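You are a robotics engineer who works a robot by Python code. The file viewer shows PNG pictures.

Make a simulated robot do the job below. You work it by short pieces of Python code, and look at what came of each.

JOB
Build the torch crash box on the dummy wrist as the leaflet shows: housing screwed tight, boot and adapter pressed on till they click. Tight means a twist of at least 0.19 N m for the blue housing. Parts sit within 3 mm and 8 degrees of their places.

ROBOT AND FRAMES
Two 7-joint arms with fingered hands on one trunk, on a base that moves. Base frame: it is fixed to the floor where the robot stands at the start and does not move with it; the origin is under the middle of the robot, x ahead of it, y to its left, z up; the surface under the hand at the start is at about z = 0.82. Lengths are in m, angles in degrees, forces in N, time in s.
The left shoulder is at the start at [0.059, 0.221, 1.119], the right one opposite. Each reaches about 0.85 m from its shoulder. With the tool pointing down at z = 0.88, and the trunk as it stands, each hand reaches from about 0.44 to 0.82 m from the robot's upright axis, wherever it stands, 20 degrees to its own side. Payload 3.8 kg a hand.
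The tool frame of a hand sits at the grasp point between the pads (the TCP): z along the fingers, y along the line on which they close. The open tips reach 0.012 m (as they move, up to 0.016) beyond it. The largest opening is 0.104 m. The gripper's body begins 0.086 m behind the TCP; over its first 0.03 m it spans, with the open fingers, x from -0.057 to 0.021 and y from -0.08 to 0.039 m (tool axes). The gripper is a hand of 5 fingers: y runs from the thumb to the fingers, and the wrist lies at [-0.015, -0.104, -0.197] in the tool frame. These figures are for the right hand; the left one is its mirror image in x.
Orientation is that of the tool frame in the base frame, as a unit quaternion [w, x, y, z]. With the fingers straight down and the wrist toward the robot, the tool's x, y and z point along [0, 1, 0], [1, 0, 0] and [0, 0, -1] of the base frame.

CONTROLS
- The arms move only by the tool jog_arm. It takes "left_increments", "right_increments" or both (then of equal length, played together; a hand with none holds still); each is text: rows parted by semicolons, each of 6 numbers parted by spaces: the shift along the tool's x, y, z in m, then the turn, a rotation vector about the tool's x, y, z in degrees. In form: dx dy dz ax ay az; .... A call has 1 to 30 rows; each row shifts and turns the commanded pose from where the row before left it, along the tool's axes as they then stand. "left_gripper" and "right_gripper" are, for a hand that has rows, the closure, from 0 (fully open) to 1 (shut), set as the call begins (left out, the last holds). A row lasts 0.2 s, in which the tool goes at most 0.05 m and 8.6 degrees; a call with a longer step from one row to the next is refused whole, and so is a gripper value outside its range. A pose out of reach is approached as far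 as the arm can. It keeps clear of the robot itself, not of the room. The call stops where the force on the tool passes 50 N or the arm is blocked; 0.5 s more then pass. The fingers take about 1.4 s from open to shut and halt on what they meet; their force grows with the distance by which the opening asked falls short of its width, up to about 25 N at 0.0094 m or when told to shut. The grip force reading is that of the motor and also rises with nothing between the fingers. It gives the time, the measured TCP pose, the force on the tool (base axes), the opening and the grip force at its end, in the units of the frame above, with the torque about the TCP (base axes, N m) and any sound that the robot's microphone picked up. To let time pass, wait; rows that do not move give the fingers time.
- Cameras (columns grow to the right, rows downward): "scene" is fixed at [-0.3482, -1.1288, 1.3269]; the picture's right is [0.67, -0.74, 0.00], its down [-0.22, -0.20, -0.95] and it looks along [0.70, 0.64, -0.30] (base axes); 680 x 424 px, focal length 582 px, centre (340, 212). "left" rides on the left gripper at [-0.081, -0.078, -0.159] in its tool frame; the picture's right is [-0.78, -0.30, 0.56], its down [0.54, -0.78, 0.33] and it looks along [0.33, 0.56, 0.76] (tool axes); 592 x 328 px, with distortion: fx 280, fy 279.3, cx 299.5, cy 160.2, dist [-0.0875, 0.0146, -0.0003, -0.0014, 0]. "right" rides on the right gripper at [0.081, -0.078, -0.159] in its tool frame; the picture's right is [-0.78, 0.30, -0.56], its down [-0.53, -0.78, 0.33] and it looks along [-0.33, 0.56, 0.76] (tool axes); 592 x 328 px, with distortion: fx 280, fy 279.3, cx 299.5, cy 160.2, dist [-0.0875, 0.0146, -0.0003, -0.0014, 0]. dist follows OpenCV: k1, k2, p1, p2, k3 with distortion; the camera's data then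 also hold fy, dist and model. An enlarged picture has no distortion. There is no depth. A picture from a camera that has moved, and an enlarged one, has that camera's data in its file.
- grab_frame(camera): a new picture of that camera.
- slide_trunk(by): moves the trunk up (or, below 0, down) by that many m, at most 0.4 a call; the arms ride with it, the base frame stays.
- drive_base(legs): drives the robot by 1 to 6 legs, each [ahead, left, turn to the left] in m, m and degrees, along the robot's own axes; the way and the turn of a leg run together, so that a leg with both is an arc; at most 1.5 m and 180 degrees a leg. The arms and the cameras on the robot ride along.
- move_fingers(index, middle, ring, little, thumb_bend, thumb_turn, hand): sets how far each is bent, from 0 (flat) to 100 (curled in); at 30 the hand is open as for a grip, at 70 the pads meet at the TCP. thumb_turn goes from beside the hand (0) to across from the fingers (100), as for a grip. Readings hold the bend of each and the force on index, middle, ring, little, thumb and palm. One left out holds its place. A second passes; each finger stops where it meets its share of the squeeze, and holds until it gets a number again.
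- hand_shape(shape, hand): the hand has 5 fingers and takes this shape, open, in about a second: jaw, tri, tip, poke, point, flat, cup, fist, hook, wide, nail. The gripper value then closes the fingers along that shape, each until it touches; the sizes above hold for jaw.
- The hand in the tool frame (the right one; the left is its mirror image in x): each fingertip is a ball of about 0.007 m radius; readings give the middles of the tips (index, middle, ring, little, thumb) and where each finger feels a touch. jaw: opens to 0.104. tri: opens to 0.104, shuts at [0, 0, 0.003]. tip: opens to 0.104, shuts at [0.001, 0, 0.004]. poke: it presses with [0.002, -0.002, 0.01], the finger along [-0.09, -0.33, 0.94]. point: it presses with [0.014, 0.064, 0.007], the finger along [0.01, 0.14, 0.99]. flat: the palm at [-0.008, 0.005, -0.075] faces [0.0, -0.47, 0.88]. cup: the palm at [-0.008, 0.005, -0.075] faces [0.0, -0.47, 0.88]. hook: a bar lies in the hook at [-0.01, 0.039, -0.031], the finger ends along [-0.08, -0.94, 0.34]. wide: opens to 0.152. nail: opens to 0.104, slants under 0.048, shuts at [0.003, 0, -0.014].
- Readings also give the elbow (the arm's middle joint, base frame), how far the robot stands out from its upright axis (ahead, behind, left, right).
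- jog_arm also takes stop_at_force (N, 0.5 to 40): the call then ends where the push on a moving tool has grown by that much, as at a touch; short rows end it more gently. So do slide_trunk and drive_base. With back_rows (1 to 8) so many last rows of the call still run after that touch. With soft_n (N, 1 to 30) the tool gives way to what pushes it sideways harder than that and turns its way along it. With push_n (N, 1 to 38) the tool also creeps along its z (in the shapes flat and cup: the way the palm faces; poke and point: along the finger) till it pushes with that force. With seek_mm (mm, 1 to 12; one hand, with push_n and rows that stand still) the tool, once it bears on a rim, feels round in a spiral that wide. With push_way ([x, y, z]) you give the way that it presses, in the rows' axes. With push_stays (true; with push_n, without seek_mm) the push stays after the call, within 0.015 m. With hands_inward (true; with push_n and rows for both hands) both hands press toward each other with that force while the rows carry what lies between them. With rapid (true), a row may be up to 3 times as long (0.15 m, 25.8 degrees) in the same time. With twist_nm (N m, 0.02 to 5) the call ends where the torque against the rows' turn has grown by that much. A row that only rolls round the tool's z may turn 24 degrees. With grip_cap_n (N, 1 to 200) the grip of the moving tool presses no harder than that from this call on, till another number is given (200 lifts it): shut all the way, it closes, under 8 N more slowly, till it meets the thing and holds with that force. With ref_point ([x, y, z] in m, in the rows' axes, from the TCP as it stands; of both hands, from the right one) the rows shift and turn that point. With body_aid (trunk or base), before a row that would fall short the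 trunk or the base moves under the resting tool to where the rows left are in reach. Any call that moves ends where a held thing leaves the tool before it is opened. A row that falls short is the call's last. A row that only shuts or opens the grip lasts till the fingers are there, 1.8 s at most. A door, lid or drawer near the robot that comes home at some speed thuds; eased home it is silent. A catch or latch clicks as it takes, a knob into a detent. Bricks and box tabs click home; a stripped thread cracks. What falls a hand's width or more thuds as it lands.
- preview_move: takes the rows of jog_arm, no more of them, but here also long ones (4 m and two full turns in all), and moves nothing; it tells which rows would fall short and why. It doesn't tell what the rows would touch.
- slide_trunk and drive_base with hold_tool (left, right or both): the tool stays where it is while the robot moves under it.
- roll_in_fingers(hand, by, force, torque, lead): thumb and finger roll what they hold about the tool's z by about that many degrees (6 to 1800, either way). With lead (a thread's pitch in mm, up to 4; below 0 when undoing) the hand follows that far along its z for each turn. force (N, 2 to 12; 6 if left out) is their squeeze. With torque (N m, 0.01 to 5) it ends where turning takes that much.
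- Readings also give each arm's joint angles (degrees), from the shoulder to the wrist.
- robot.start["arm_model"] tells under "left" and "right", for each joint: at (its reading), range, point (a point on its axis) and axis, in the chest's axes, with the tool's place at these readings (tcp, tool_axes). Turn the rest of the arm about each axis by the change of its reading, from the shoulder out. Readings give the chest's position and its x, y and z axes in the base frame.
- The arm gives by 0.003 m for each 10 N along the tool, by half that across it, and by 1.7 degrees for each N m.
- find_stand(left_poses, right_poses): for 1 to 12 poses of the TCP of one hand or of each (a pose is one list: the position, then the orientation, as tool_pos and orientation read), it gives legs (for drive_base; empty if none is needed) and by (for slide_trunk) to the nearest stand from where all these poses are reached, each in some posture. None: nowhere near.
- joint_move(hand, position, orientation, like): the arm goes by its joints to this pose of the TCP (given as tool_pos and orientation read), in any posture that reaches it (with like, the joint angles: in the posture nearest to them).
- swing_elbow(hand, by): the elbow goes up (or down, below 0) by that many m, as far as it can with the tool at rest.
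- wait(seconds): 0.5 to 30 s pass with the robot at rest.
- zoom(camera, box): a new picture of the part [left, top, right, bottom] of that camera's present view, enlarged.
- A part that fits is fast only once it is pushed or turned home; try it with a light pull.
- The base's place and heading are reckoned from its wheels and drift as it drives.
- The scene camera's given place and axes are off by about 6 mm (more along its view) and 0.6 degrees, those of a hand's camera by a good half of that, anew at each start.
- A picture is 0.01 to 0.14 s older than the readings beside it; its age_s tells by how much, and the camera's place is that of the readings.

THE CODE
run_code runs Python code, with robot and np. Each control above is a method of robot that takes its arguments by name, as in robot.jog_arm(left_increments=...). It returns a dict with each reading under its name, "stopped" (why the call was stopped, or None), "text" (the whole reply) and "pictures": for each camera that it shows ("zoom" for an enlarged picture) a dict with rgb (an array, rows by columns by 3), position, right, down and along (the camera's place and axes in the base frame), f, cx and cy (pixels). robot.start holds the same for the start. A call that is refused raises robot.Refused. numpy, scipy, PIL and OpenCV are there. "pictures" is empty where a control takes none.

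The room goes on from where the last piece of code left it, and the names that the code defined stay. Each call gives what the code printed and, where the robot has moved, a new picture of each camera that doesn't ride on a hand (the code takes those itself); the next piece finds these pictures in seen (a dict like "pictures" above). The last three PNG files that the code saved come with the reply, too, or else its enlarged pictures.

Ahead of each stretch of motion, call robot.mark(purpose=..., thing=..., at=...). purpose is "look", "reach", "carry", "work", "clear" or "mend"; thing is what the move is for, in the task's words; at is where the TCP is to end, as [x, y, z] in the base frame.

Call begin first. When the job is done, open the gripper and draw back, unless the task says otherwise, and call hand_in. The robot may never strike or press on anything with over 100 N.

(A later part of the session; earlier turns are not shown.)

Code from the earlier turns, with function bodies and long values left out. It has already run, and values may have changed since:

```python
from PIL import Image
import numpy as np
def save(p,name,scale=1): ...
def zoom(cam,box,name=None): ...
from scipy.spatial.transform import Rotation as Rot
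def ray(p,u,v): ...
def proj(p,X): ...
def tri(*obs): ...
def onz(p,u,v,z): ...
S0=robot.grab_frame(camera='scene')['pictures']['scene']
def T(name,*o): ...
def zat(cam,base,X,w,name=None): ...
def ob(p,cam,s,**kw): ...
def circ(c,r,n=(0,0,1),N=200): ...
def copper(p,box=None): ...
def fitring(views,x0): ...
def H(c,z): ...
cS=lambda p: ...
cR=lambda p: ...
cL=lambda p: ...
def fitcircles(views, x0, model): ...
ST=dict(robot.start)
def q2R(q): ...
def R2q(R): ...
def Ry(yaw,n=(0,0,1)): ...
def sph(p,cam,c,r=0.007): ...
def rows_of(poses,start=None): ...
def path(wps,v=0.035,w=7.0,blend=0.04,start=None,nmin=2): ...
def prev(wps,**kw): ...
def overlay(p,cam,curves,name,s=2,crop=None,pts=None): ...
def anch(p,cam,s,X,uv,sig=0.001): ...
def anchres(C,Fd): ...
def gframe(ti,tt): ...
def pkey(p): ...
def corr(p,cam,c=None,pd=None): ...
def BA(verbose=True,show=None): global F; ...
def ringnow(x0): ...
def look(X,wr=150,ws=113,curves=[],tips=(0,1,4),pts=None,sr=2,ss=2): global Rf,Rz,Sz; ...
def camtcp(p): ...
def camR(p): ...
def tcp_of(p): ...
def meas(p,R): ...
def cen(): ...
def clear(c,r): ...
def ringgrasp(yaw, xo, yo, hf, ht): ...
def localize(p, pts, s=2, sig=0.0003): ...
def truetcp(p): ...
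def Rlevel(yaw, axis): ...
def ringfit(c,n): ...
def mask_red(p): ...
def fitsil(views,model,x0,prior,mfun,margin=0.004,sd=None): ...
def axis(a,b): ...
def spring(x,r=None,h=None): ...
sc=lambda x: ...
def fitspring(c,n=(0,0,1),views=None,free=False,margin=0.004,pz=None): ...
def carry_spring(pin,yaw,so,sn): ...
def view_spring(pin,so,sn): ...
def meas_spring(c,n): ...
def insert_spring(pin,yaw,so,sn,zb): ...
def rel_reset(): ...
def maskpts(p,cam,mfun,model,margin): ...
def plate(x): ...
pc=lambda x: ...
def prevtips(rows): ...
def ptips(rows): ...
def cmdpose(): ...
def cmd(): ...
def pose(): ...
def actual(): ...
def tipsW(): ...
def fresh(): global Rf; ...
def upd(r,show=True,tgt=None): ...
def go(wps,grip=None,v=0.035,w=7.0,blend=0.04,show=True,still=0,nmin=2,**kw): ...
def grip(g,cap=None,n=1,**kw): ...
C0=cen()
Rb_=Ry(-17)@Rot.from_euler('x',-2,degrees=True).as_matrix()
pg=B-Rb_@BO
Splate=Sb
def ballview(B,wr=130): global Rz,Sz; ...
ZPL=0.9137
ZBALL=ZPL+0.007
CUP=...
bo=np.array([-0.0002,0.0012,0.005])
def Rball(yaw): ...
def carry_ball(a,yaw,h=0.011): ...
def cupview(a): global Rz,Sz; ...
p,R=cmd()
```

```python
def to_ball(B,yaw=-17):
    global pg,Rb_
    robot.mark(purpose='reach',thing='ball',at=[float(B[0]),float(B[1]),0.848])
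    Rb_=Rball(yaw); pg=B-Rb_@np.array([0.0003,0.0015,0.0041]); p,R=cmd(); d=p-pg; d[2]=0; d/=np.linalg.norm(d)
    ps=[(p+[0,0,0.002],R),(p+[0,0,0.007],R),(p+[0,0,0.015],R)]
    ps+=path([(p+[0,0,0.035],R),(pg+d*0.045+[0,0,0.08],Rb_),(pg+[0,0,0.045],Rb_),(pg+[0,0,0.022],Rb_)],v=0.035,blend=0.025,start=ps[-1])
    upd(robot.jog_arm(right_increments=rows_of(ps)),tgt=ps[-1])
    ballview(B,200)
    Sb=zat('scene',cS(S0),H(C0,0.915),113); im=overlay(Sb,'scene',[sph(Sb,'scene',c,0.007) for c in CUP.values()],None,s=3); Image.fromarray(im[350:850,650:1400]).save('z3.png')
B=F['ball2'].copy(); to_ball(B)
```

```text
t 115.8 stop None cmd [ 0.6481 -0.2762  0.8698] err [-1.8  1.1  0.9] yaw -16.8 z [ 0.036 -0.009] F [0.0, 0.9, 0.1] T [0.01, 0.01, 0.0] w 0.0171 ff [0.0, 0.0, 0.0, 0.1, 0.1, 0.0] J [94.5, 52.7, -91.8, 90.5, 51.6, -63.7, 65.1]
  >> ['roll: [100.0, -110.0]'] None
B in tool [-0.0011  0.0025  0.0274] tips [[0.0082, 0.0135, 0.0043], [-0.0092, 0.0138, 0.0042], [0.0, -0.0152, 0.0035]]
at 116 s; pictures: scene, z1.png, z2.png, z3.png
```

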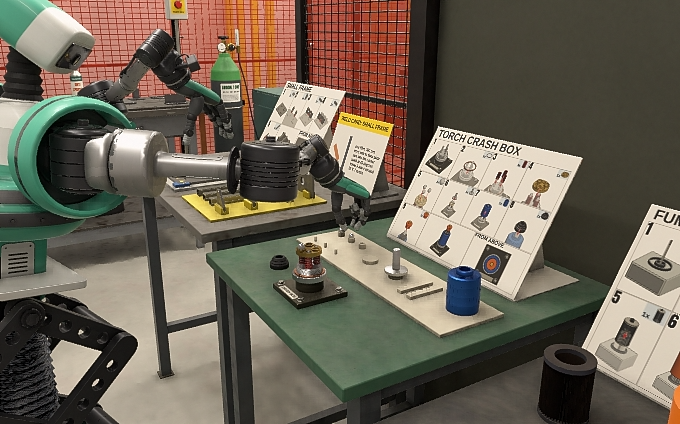

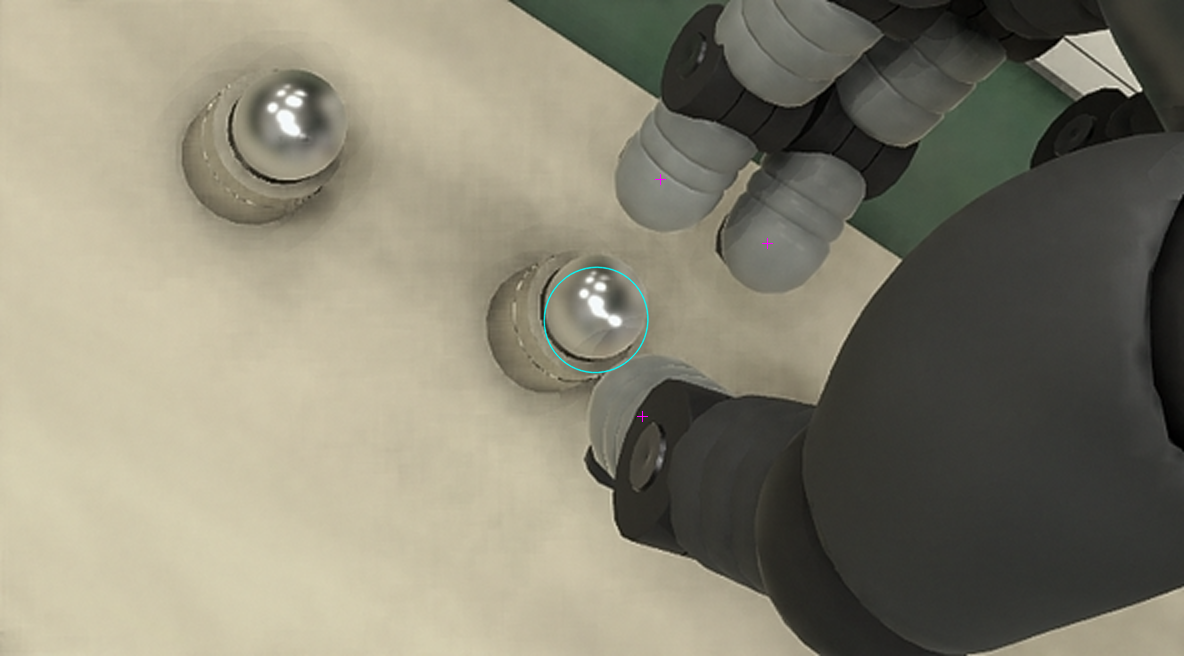

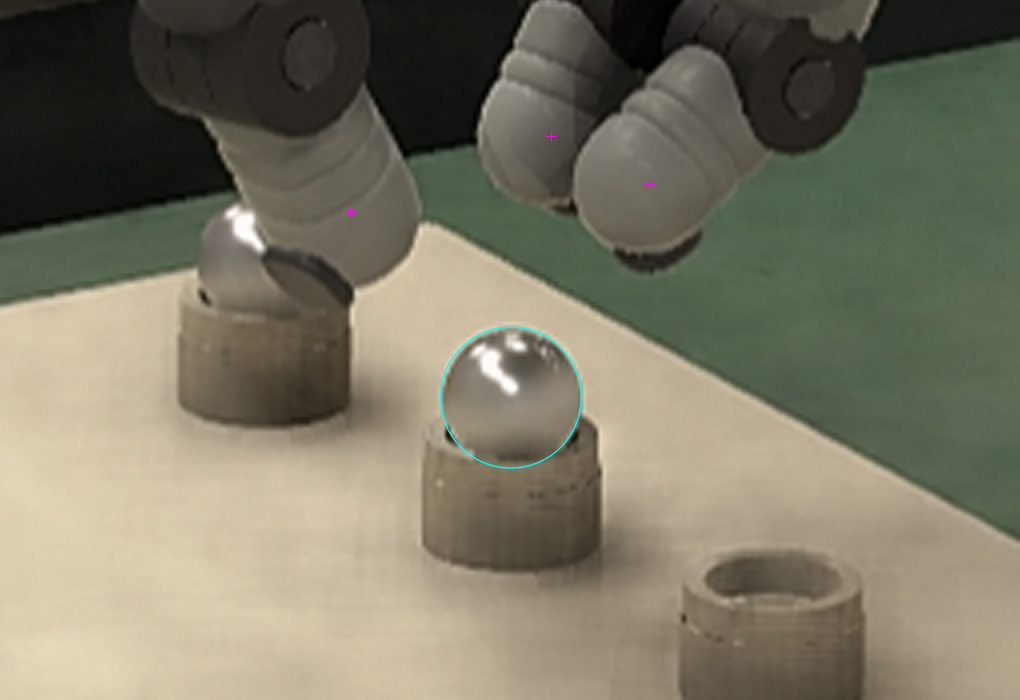

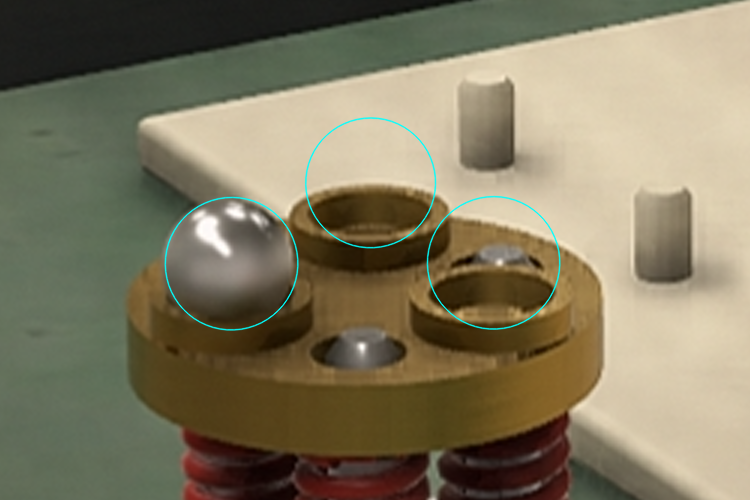

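```python
go([(pg+[0,0,0.012],Rb_),(pg,Rb_)],grip=0.78,v=0.005,blend=0.003)
ballview(B)
```

```text
t 118.3 stop None cmd [ 0.6481 -0.2762  0.8478] err [-0.1  1.5  0.5] yaw -16.8 z [ 0.036 -0.011] F [0.2, -0.5, 0.4] T [0.0, 0.0, -0.01] w 0.0249 ff [0.0, 0.1, 0.0, 0.0, 0.1, 0.0] J [92.1, 51.7, -92.2, 88.7, 49.7, -61.5, 66.1]
  >> ['roll: [100.0, -100.0]'] None
B in tool [-0.0007  0.0024  0.0042] tips [[0.0079, 0.019, 0.0045], [-0.0091, 0.0178, 0.0048], [-0.0001, -0.0186, 0.0031]]
at 118 s; pictures: scene, z1.png, z2.png
```

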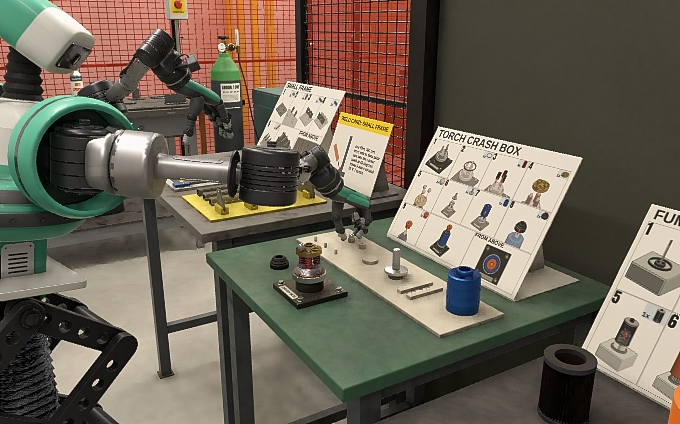

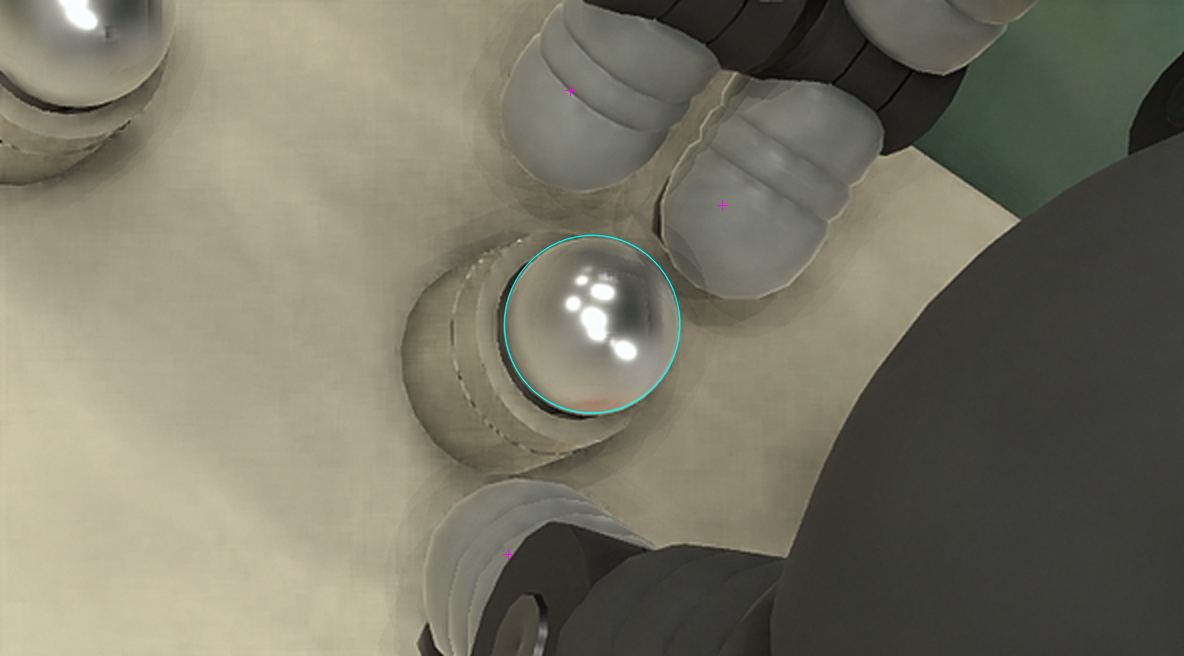

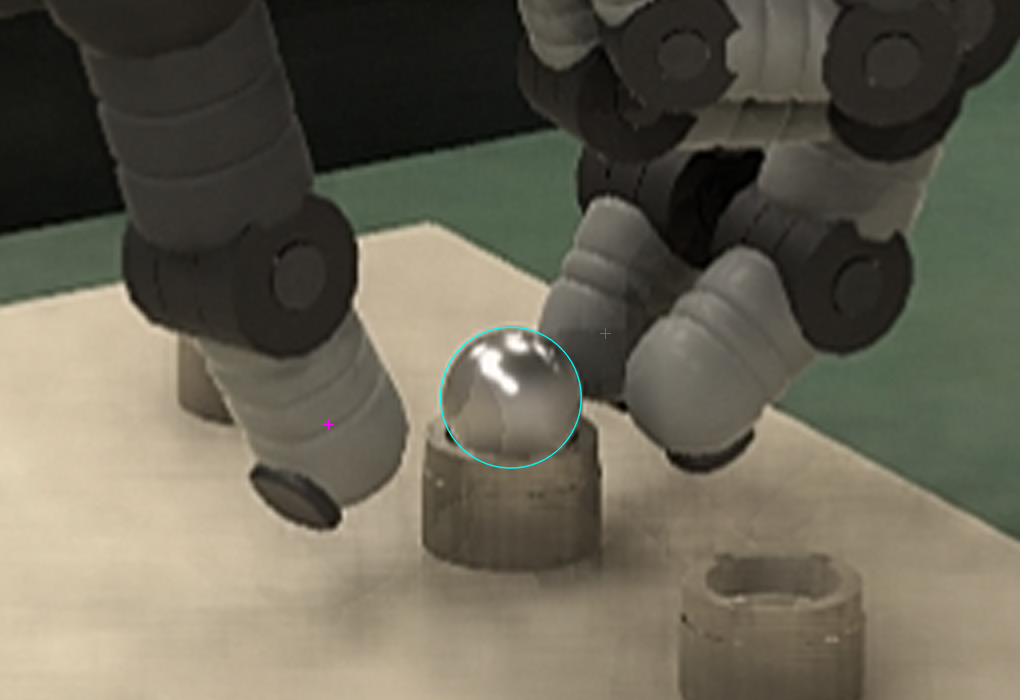

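```python
def take_ball():
    grip(1.0,cap=3)
    robot.mark(purpose='carry',thing='ball',at=[float(v) for v in CUP[A_]+[0,0,0.007]])
    p,R=cmd(); go([(p+[0,0,0.006],R)],v=0.003)
    t=ST.get('right_touch'); ff=ST['right_finger forces']
    ok=t and all(t[i] and 0.001<t[i][2]<0.0062 for i in (0,1,4)) and ff[4]>2
    print('hold ok',ok); return ok
A_=-77.3
if take_ball(): carry_ball(A_,-2)
else: ballview(B+[0,0,0.005])
```

```text
t 120.1 stop None cmd [ 0.6481 -0.2762  0.8478] err [1.8 0.9 0.7] yaw -16.8 z [ 0.036 -0.01 ] F [2.0, -1.0, 2.5] T [-0.03, -0.06, 0.01] w 0.0083 ff [1.9, 3.1, 0.0, 0.0, 1.6, 0.0] J [92.1, 51.7, -92.1, 88.6, 49.7, -61.5, 66.0]
  >> ['roll: [100.0, -100.0]'] [[0.0055, 0.0075, 0.0057], [-0.0053, 0.0079, 0.0098], None, None, [0.0001, -0.0055, 0.0038]]
  tips [[0.0097, 0.0107, 0.0042], [-0.0089, 0.01, 0.0036], [0.0, -0.0121, 0.0034]]
t 121.4 stop None cmd [ 0.6481 -0.2762  0.8538] err [0.7 0.7 0.4] yaw -16.8 z [ 0.035 -0.01 ] F [-0.1, 0.4, -0.2] T [0.02, 0.0, 0.01] w 0.0076 ff [1.2, 1.3, 0.0, 0.0, 2.5, 0.1] J [92.5, 51.7, -91.8, 88.8, 50.2, -62.1, 65.6]
  >> ['roll: [100.0, -100.0]'] [[0.0052, 0.0061, 0.0057], [-0.0048, 0.0049, 0.005], None, None, [-0.0001, -0.0064, 0.0042]]
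hold ok True
t 124.8 stop None cmd [ 0.3974 -0.4023  0.9367] err [-1.2  0.7 -0.3] yaw -2.3 z [ 0.039 -0.002] F [-0.2, -0.4, 0.1] T [-0.01, -0.02, 0.02] w 0.0076 ff [1.3, 1.2, 0.1, 0.0, 2.3, 0.1] J [102.0, 114.1, -90.2, 134.6, 73.6, -56.2, 27.8]
  >> ['roll: [90.0, -200.0]'] [[0.0054, 0.0062, 0.0049], [-0.0058, 0.0042, 0.0058], None, None, [0.0006, -0.0063, 0.0045]]
ball [ 0.3976 -0.4018  0.9314] cup [ 0.3988 -0.4025  0.9207]
at 125 s; pictures: scene, z1.png, z2.png
```

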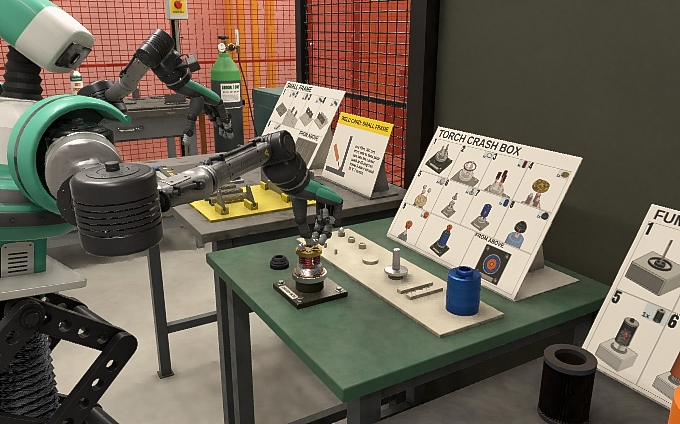

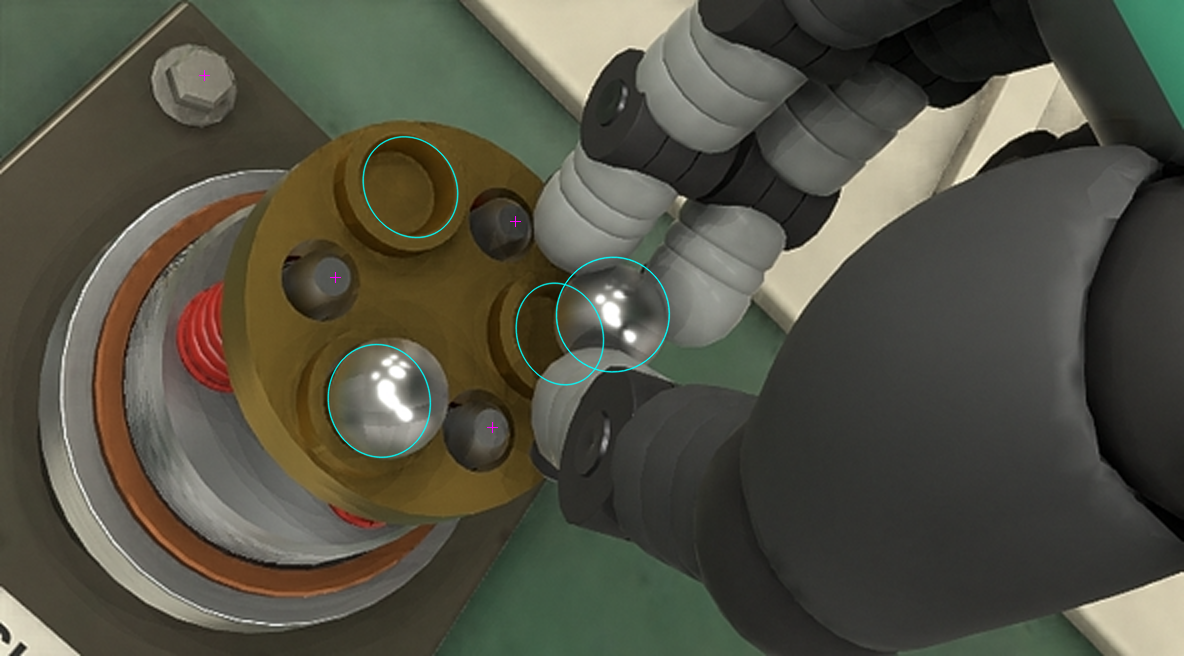

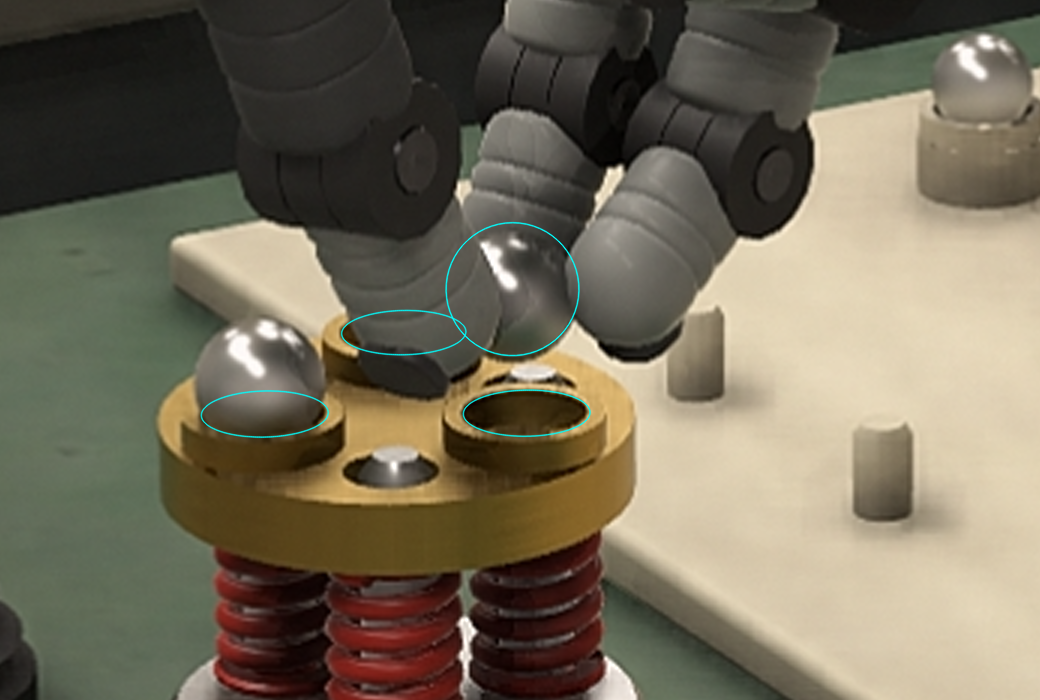

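```python
p,R=cmd()
go([(p+[0.0005,-0.0002,-0.0088],R)],v=0.0025,stop_at_force=3)
cupview(A_)
```

```text
t 126.3 stop None cmd [ 0.3979 -0.4025  0.9279] err [-0.   1.4  0.8] yaw -2.4 z [ 0.039 -0.   ] F [-0.8, 0.2, -0.2] T [0.02, -0.02, 0.01] w 0.0076 ff [1.5, 1.6, 0.1, 0.0, 2.3, 0.0] J [101.2, 113.7, -91.2, 134.4, 72.2, -54.9, 28.6]
  >> ['roll: [90.0, -200.0]'] [[0.0048, 0.006, 0.005], [-0.0047, 0.0057, 0.0064], None, None, [0.0015, -0.0059, 0.0038]]
ball [ 0.3993 -0.4013  0.9237] cup [ 0.3988 -0.4025  0.9207]
at 126 s; pictures: scene, z1.png, z2.png
```

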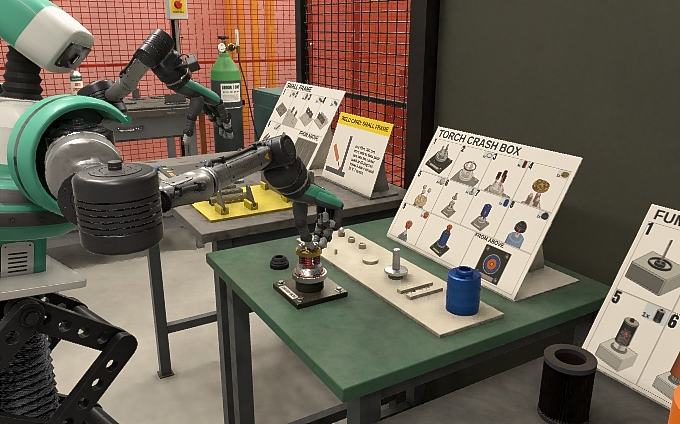

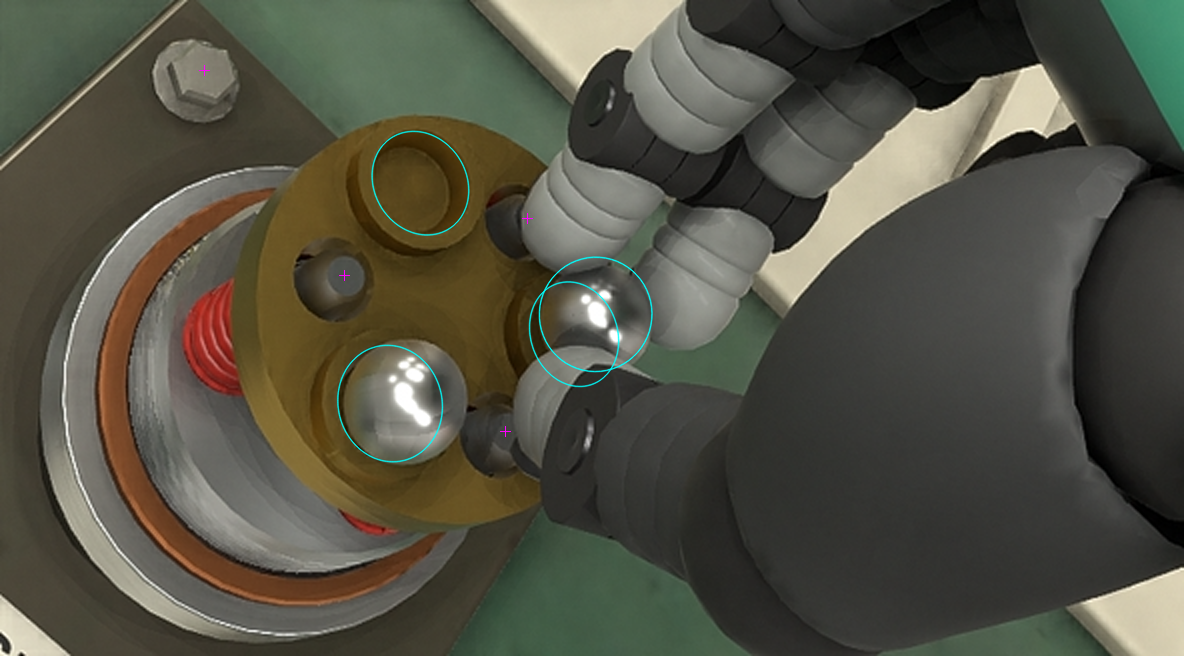

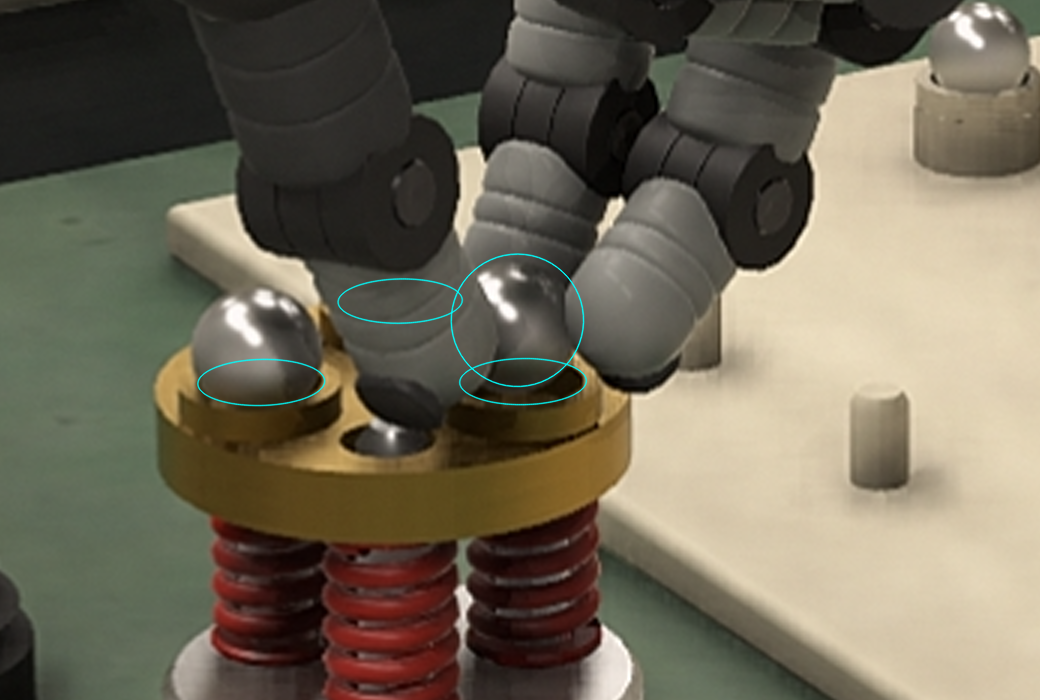

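```python
robot.mark(purpose='clear',thing='ball',at=[0.398,-0.402,0.96])
grip(0.86)
if max(ST['right_finger forces'])<1.0:
    B=F['ball1'].copy(); to_ball(B)
else: cupview(A_)
```

```text
t 127.9 stop None cmd [ 0.3979 -0.4025  0.9279] err [0.  1.5 0.7] yaw -2.4 z [0.039 0.   ] F [-0.4, -1.6, -0.7] T [0.0, 0.01, -0.01] w 0.0142 ff [0.0, 0.0, 0.0, 0.0, 0.0, 0.0] J [101.2, 113.7, -91.2, 134.4, 72.2, -54.9, 28.6]
  >> ['roll: [90.0, -200.0]'] None
  tips [[0.0092, 0.0141, 0.0048], [-0.0078, 0.0137, 0.0038], [-0.0005, -0.0149, 0.0035]]
t 131.5 stop None cmd [ 0.6626 -0.2305  0.8698] err [-0.4  0.2  1.7] yaw -16.8 z [ 0.036 -0.008] F [0.0, 0.6, -0.2] T [0.0, 0.02, -0.04] w 0.0146 ff [0.1, 0.0, 0.0, 0.0, 0.1, 0.1] J [94.0, 44.9, -90.6, 86.0, 50.6, -66.3, 67.4]
  >> ['roll: [90.0, -100.0]'] None
B in tool [-0.0007  0.0005  0.0287] tips [[0.0092, 0.0141, 0.0048], [-0.0078, 0.0137, 0.0038], [-0.0005, -0.0149, 0.0035]]
at 132 s; pictures: scene, z1.png, z2.png, z3.png
```

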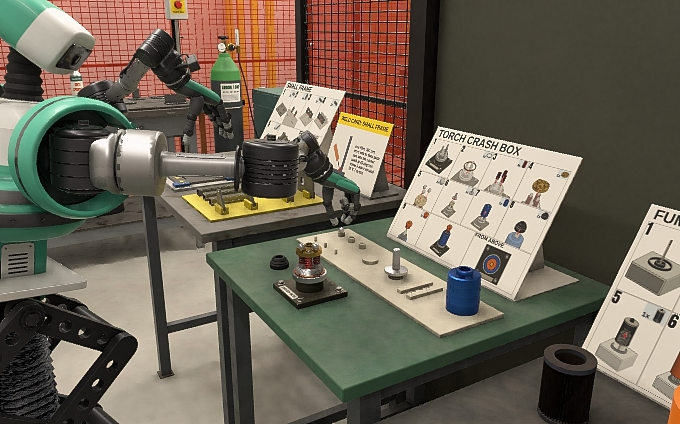

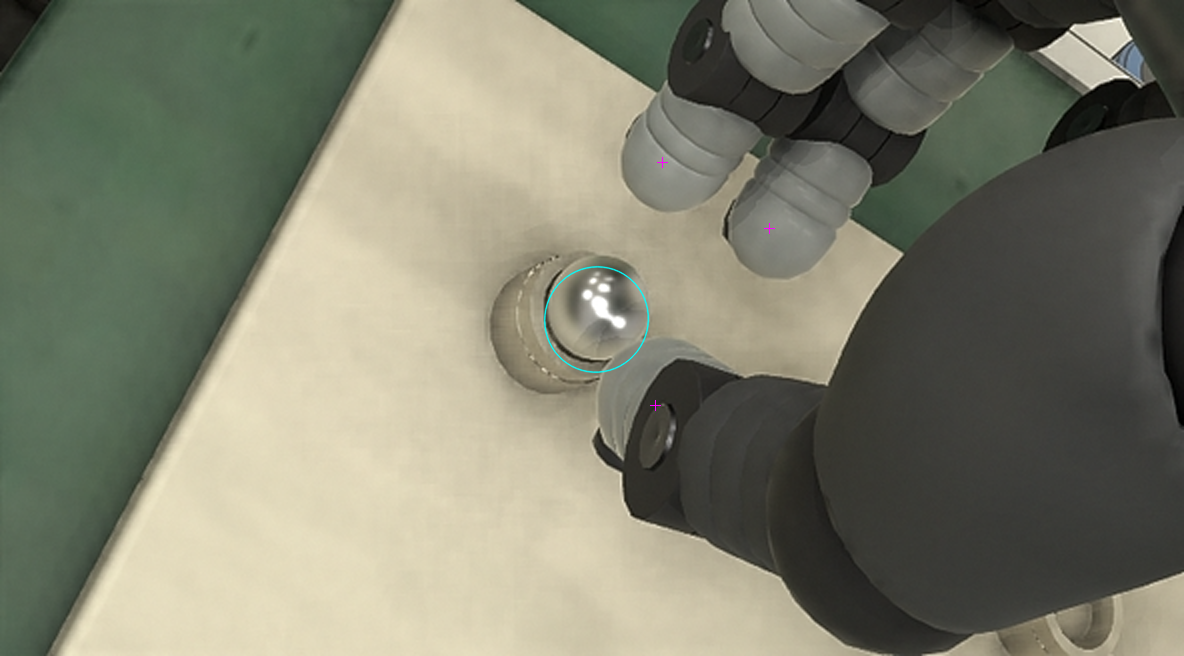

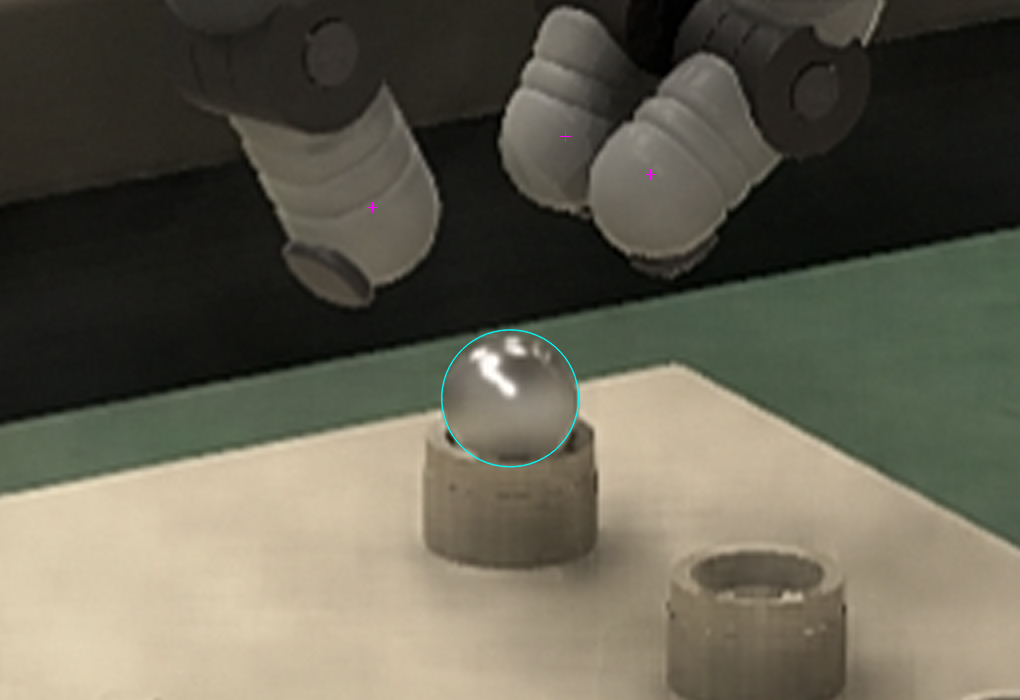

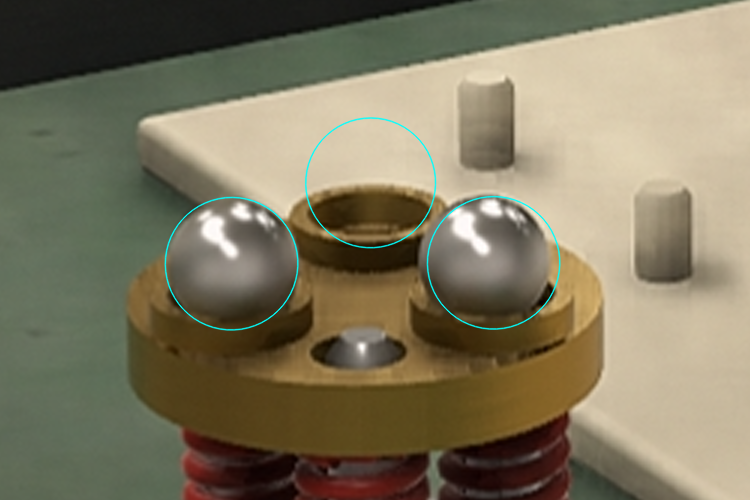

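```python
R10=Rf; R10b=zat('right',cR(Rf),np.array([0.85,-0.28,0.845]),130); ob(Rz,'right',2,ball1=(600,308))
pg=pg+[0.0003,-0.0002,0.0003]
go([(pg+[0,0,0.012],Rb_),(pg,Rb_)],grip=0.78,v=0.005,blend=0.003)
ballview(B); save(R10b,'z3.png',1.5)
```

```text
t 133.3 stop None cmd [ 0.6629 -0.2307  0.8481] err [0.3 0.7 0.8] yaw -16.7 z [ 0.034 -0.008] F [0.2, -0.3, 0.0] T [0.04, -0.01, -0.01] w 0.0227 ff [0.0, 0.1, 0.0, 0.1, 0.1, 0.0] J [91.8, 44.2, -91.0, 84.7, 48.7, -64.3, 68.4]
  >> ['roll: [80.0, -100.0]'] None
B in tool [-0.0009  0.0011  0.0051] tips [[0.0093, 0.0192, 0.0041], [-0.0085, 0.019, 0.0041], [0.0001, -0.0192, 0.0023]]
at 133 s; pictures: scene, z1.png, z2.png, z3.png
```

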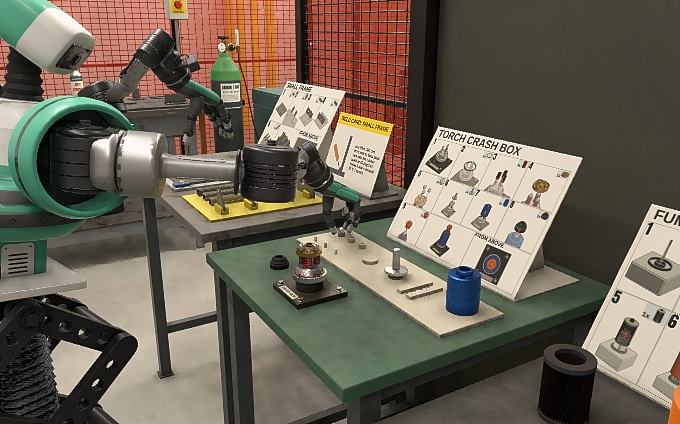

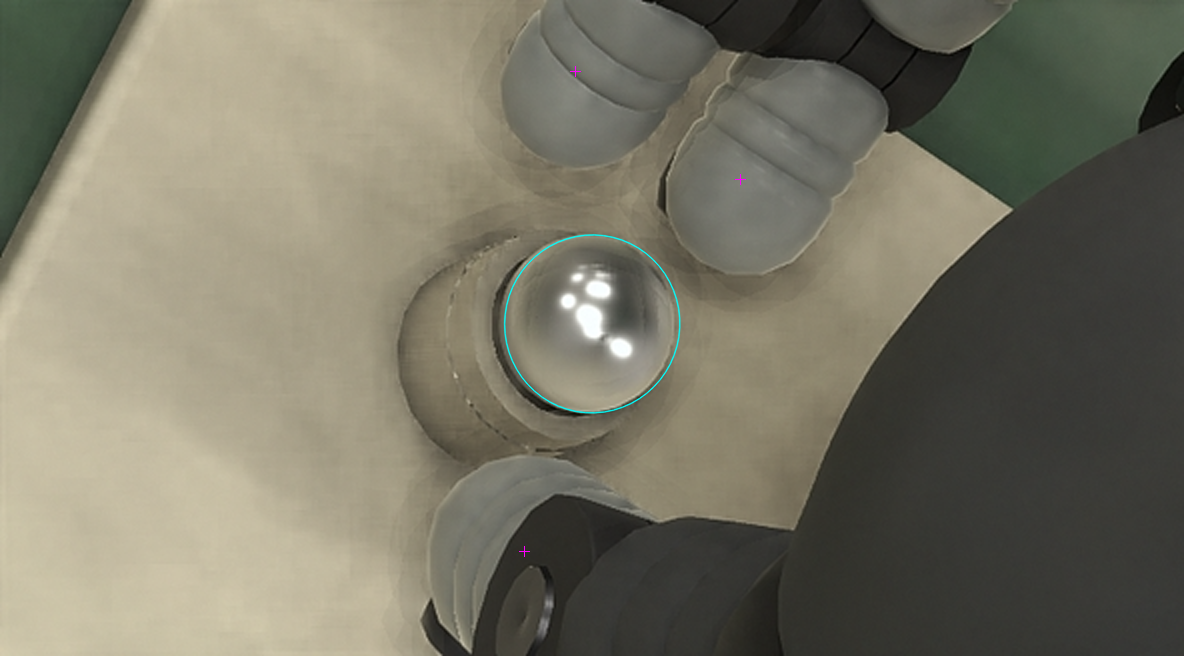

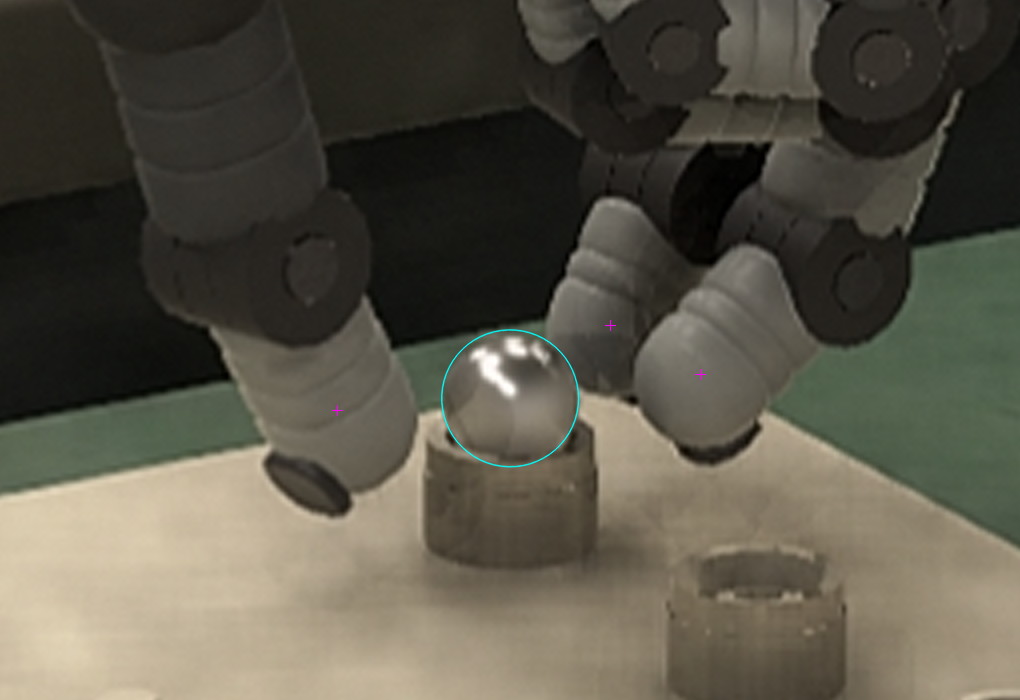

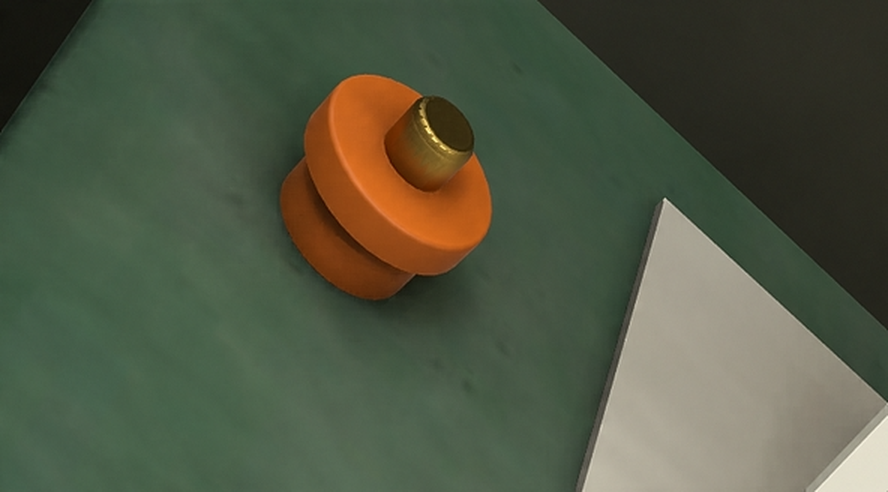

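```python
import inspect
print(CUP, cmd())
```

```text
{162.7: array([ 0.38  , -0.3821,  0.9207]), -77.3: array([ 0.3988, -0.4025,  0.9207]), 42.7: array([ 0.407 , -0.376 ,  0.9207])} (array([ 0.6629, -0.2307,  0.8481]), array([[ 0.2924,  0.9557,  0.0334],
       [ 0.9563, -0.2922, -0.0102],
       [ 0.    ,  0.0349, -0.9994]]))
at 133 s; pictures: none, as the robot has not moved
```

```python
A_=42.7
if take_ball(): carry_ball(A_,-32)
```

```text
t 134.7 stop None cmd [ 0.6629 -0.2307  0.8481] err [0.4 0.2 1.2] yaw -16.8 z [ 0.036 -0.008] F [2.2, -1.4, 2.1] T [0.0, -0.02, -0.02] w 0.004 ff [3.0, 4.0, 0.1, 0.0, 2.6, 0.1] J [91.8, 44.2, -91.0, 84.6, 48.7, -64.3, 68.4]
  >> ['roll: [80.0, -100.0]'] [[0.006, 0.006, 0.0066], [-0.0046, 0.0072, 0.0092], None, None, [0.0007, -0.0057, 0.0027]]
  tips [[0.0093, 0.0085, 0.0046], [-0.0087, 0.0096, 0.0045], [0.0, -0.0118, 0.0026]]
t 136.0 stop None cmd [ 0.6629 -0.2307  0.8541] err [0.9 1.1 0.5] yaw -16.9 z [ 0.036 -0.008] F [0.4, 0.1, 0.1] T [-0.03, 0.01, -0.01] w 0.0033 ff [2.0, 2.2, 0.0, 0.0, 3.2, 0.0] J [92.2, 44.3, -90.6, 84.9, 49.1, -64.9, 68.1]
  >> ['roll: [80.0, -100.0]'] [[0.0053, 0.005, 0.0048], [-0.0052, 0.0051, 0.0047], None, None, [0.0004, -0.0068, 0.0045]]
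hold ok True
t 139.5 stop None cmd [ 0.406  -0.3751  0.9367] err [ 2.8 -0.7 -0.8] yaw -31.7 z [ 0.034 -0.017] F [0.3, -0.5, 0.1] T [-0.02, 0.01, 0.02] w 0.0046 ff [1.5, 2.2, 0.1, 0.0, 3.1, 0.0] J [98.6, 101.4, -85.7, 140.4, 55.1, -79.1, 74.1]
  >> ['roll: [50.0, -240.0]'] [[0.0056, 0.0055, 0.0046], [-0.0056, 0.0048, 0.0045], None, None, [-0.0002, -0.0069, 0.0041]]
ball [ 0.4099 -0.3767  0.9309] cup [ 0.407  -0.376   0.9207]
at 140 s; pictures: scene, z1.png, z2.png
```

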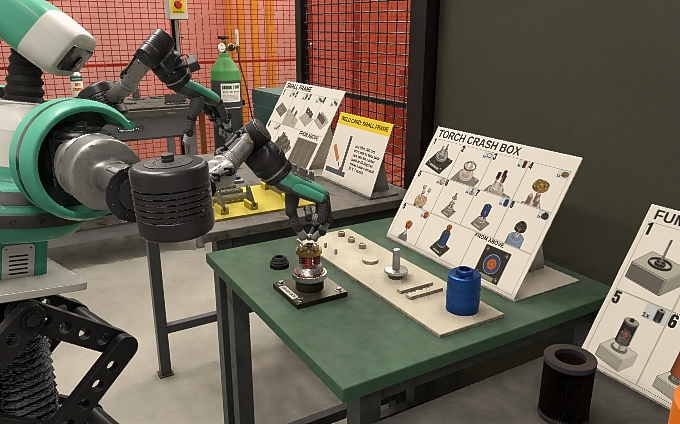

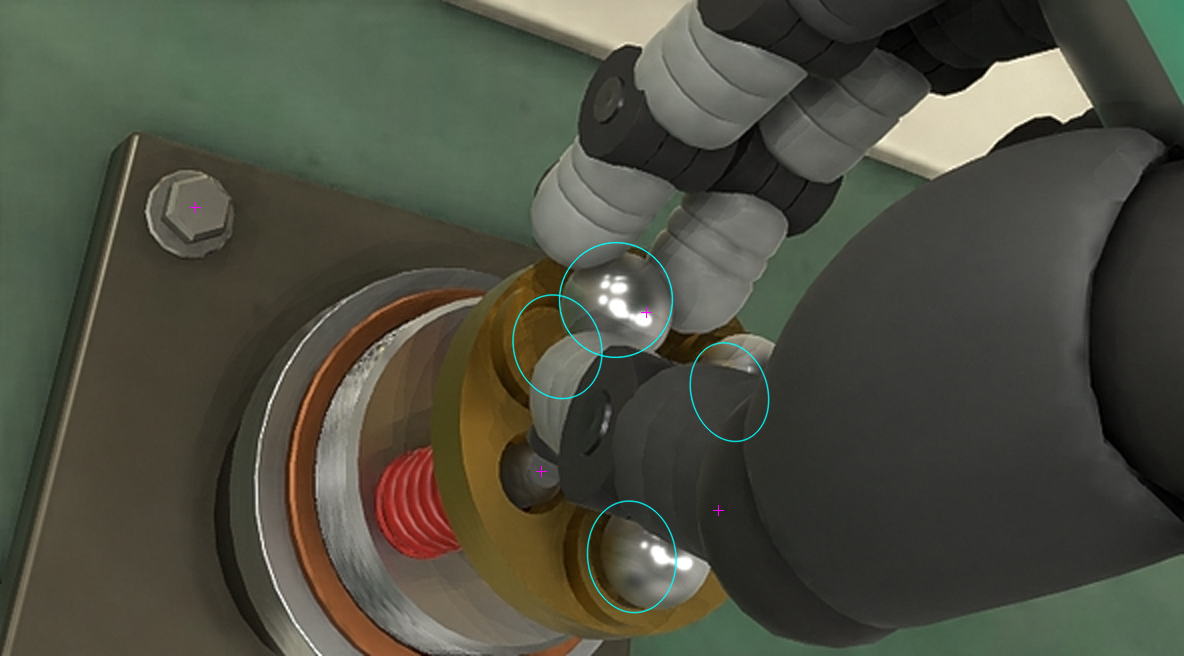

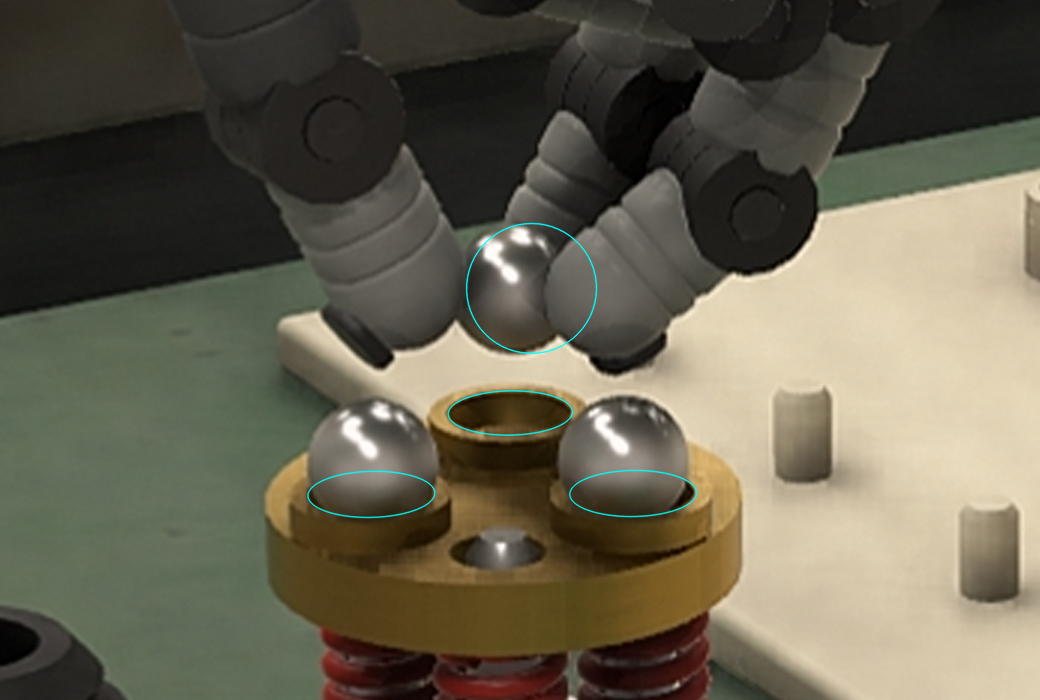

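```python
p,R=cmd()
go([(p+[-0.0003,0.0,-0.0085],R)],v=0.0025,stop_at_force=3)
cupview(A_)
```

```text
t 141.0 stop None cmd [ 0.4057 -0.3751  0.9282] err [2.2 0.9 0.5] yaw -31.9 z [ 0.035 -0.018] F [-0.3, -0.7, 1.5] T [-0.05, -0.02, 0.02] w 0.0046 ff [1.4, 4.5, 0.0, 0.0, 3.3, 0.0] J [97.6, 101.5, -86.5, 140.6, 53.6, -78.2, 75.0]
  >> ['roll: [50.0, -240.0]'] [[0.0051, 0.0049, 0.0053], [-0.0053, 0.005, 0.0072], None, None, [-0.0001, -0.0078, 0.0036]]
ball [ 0.4089 -0.3752  0.9237] cup [ 0.407  -0.376   0.9207]
at 141 s; pictures: scene, z1.png, z2.png
```

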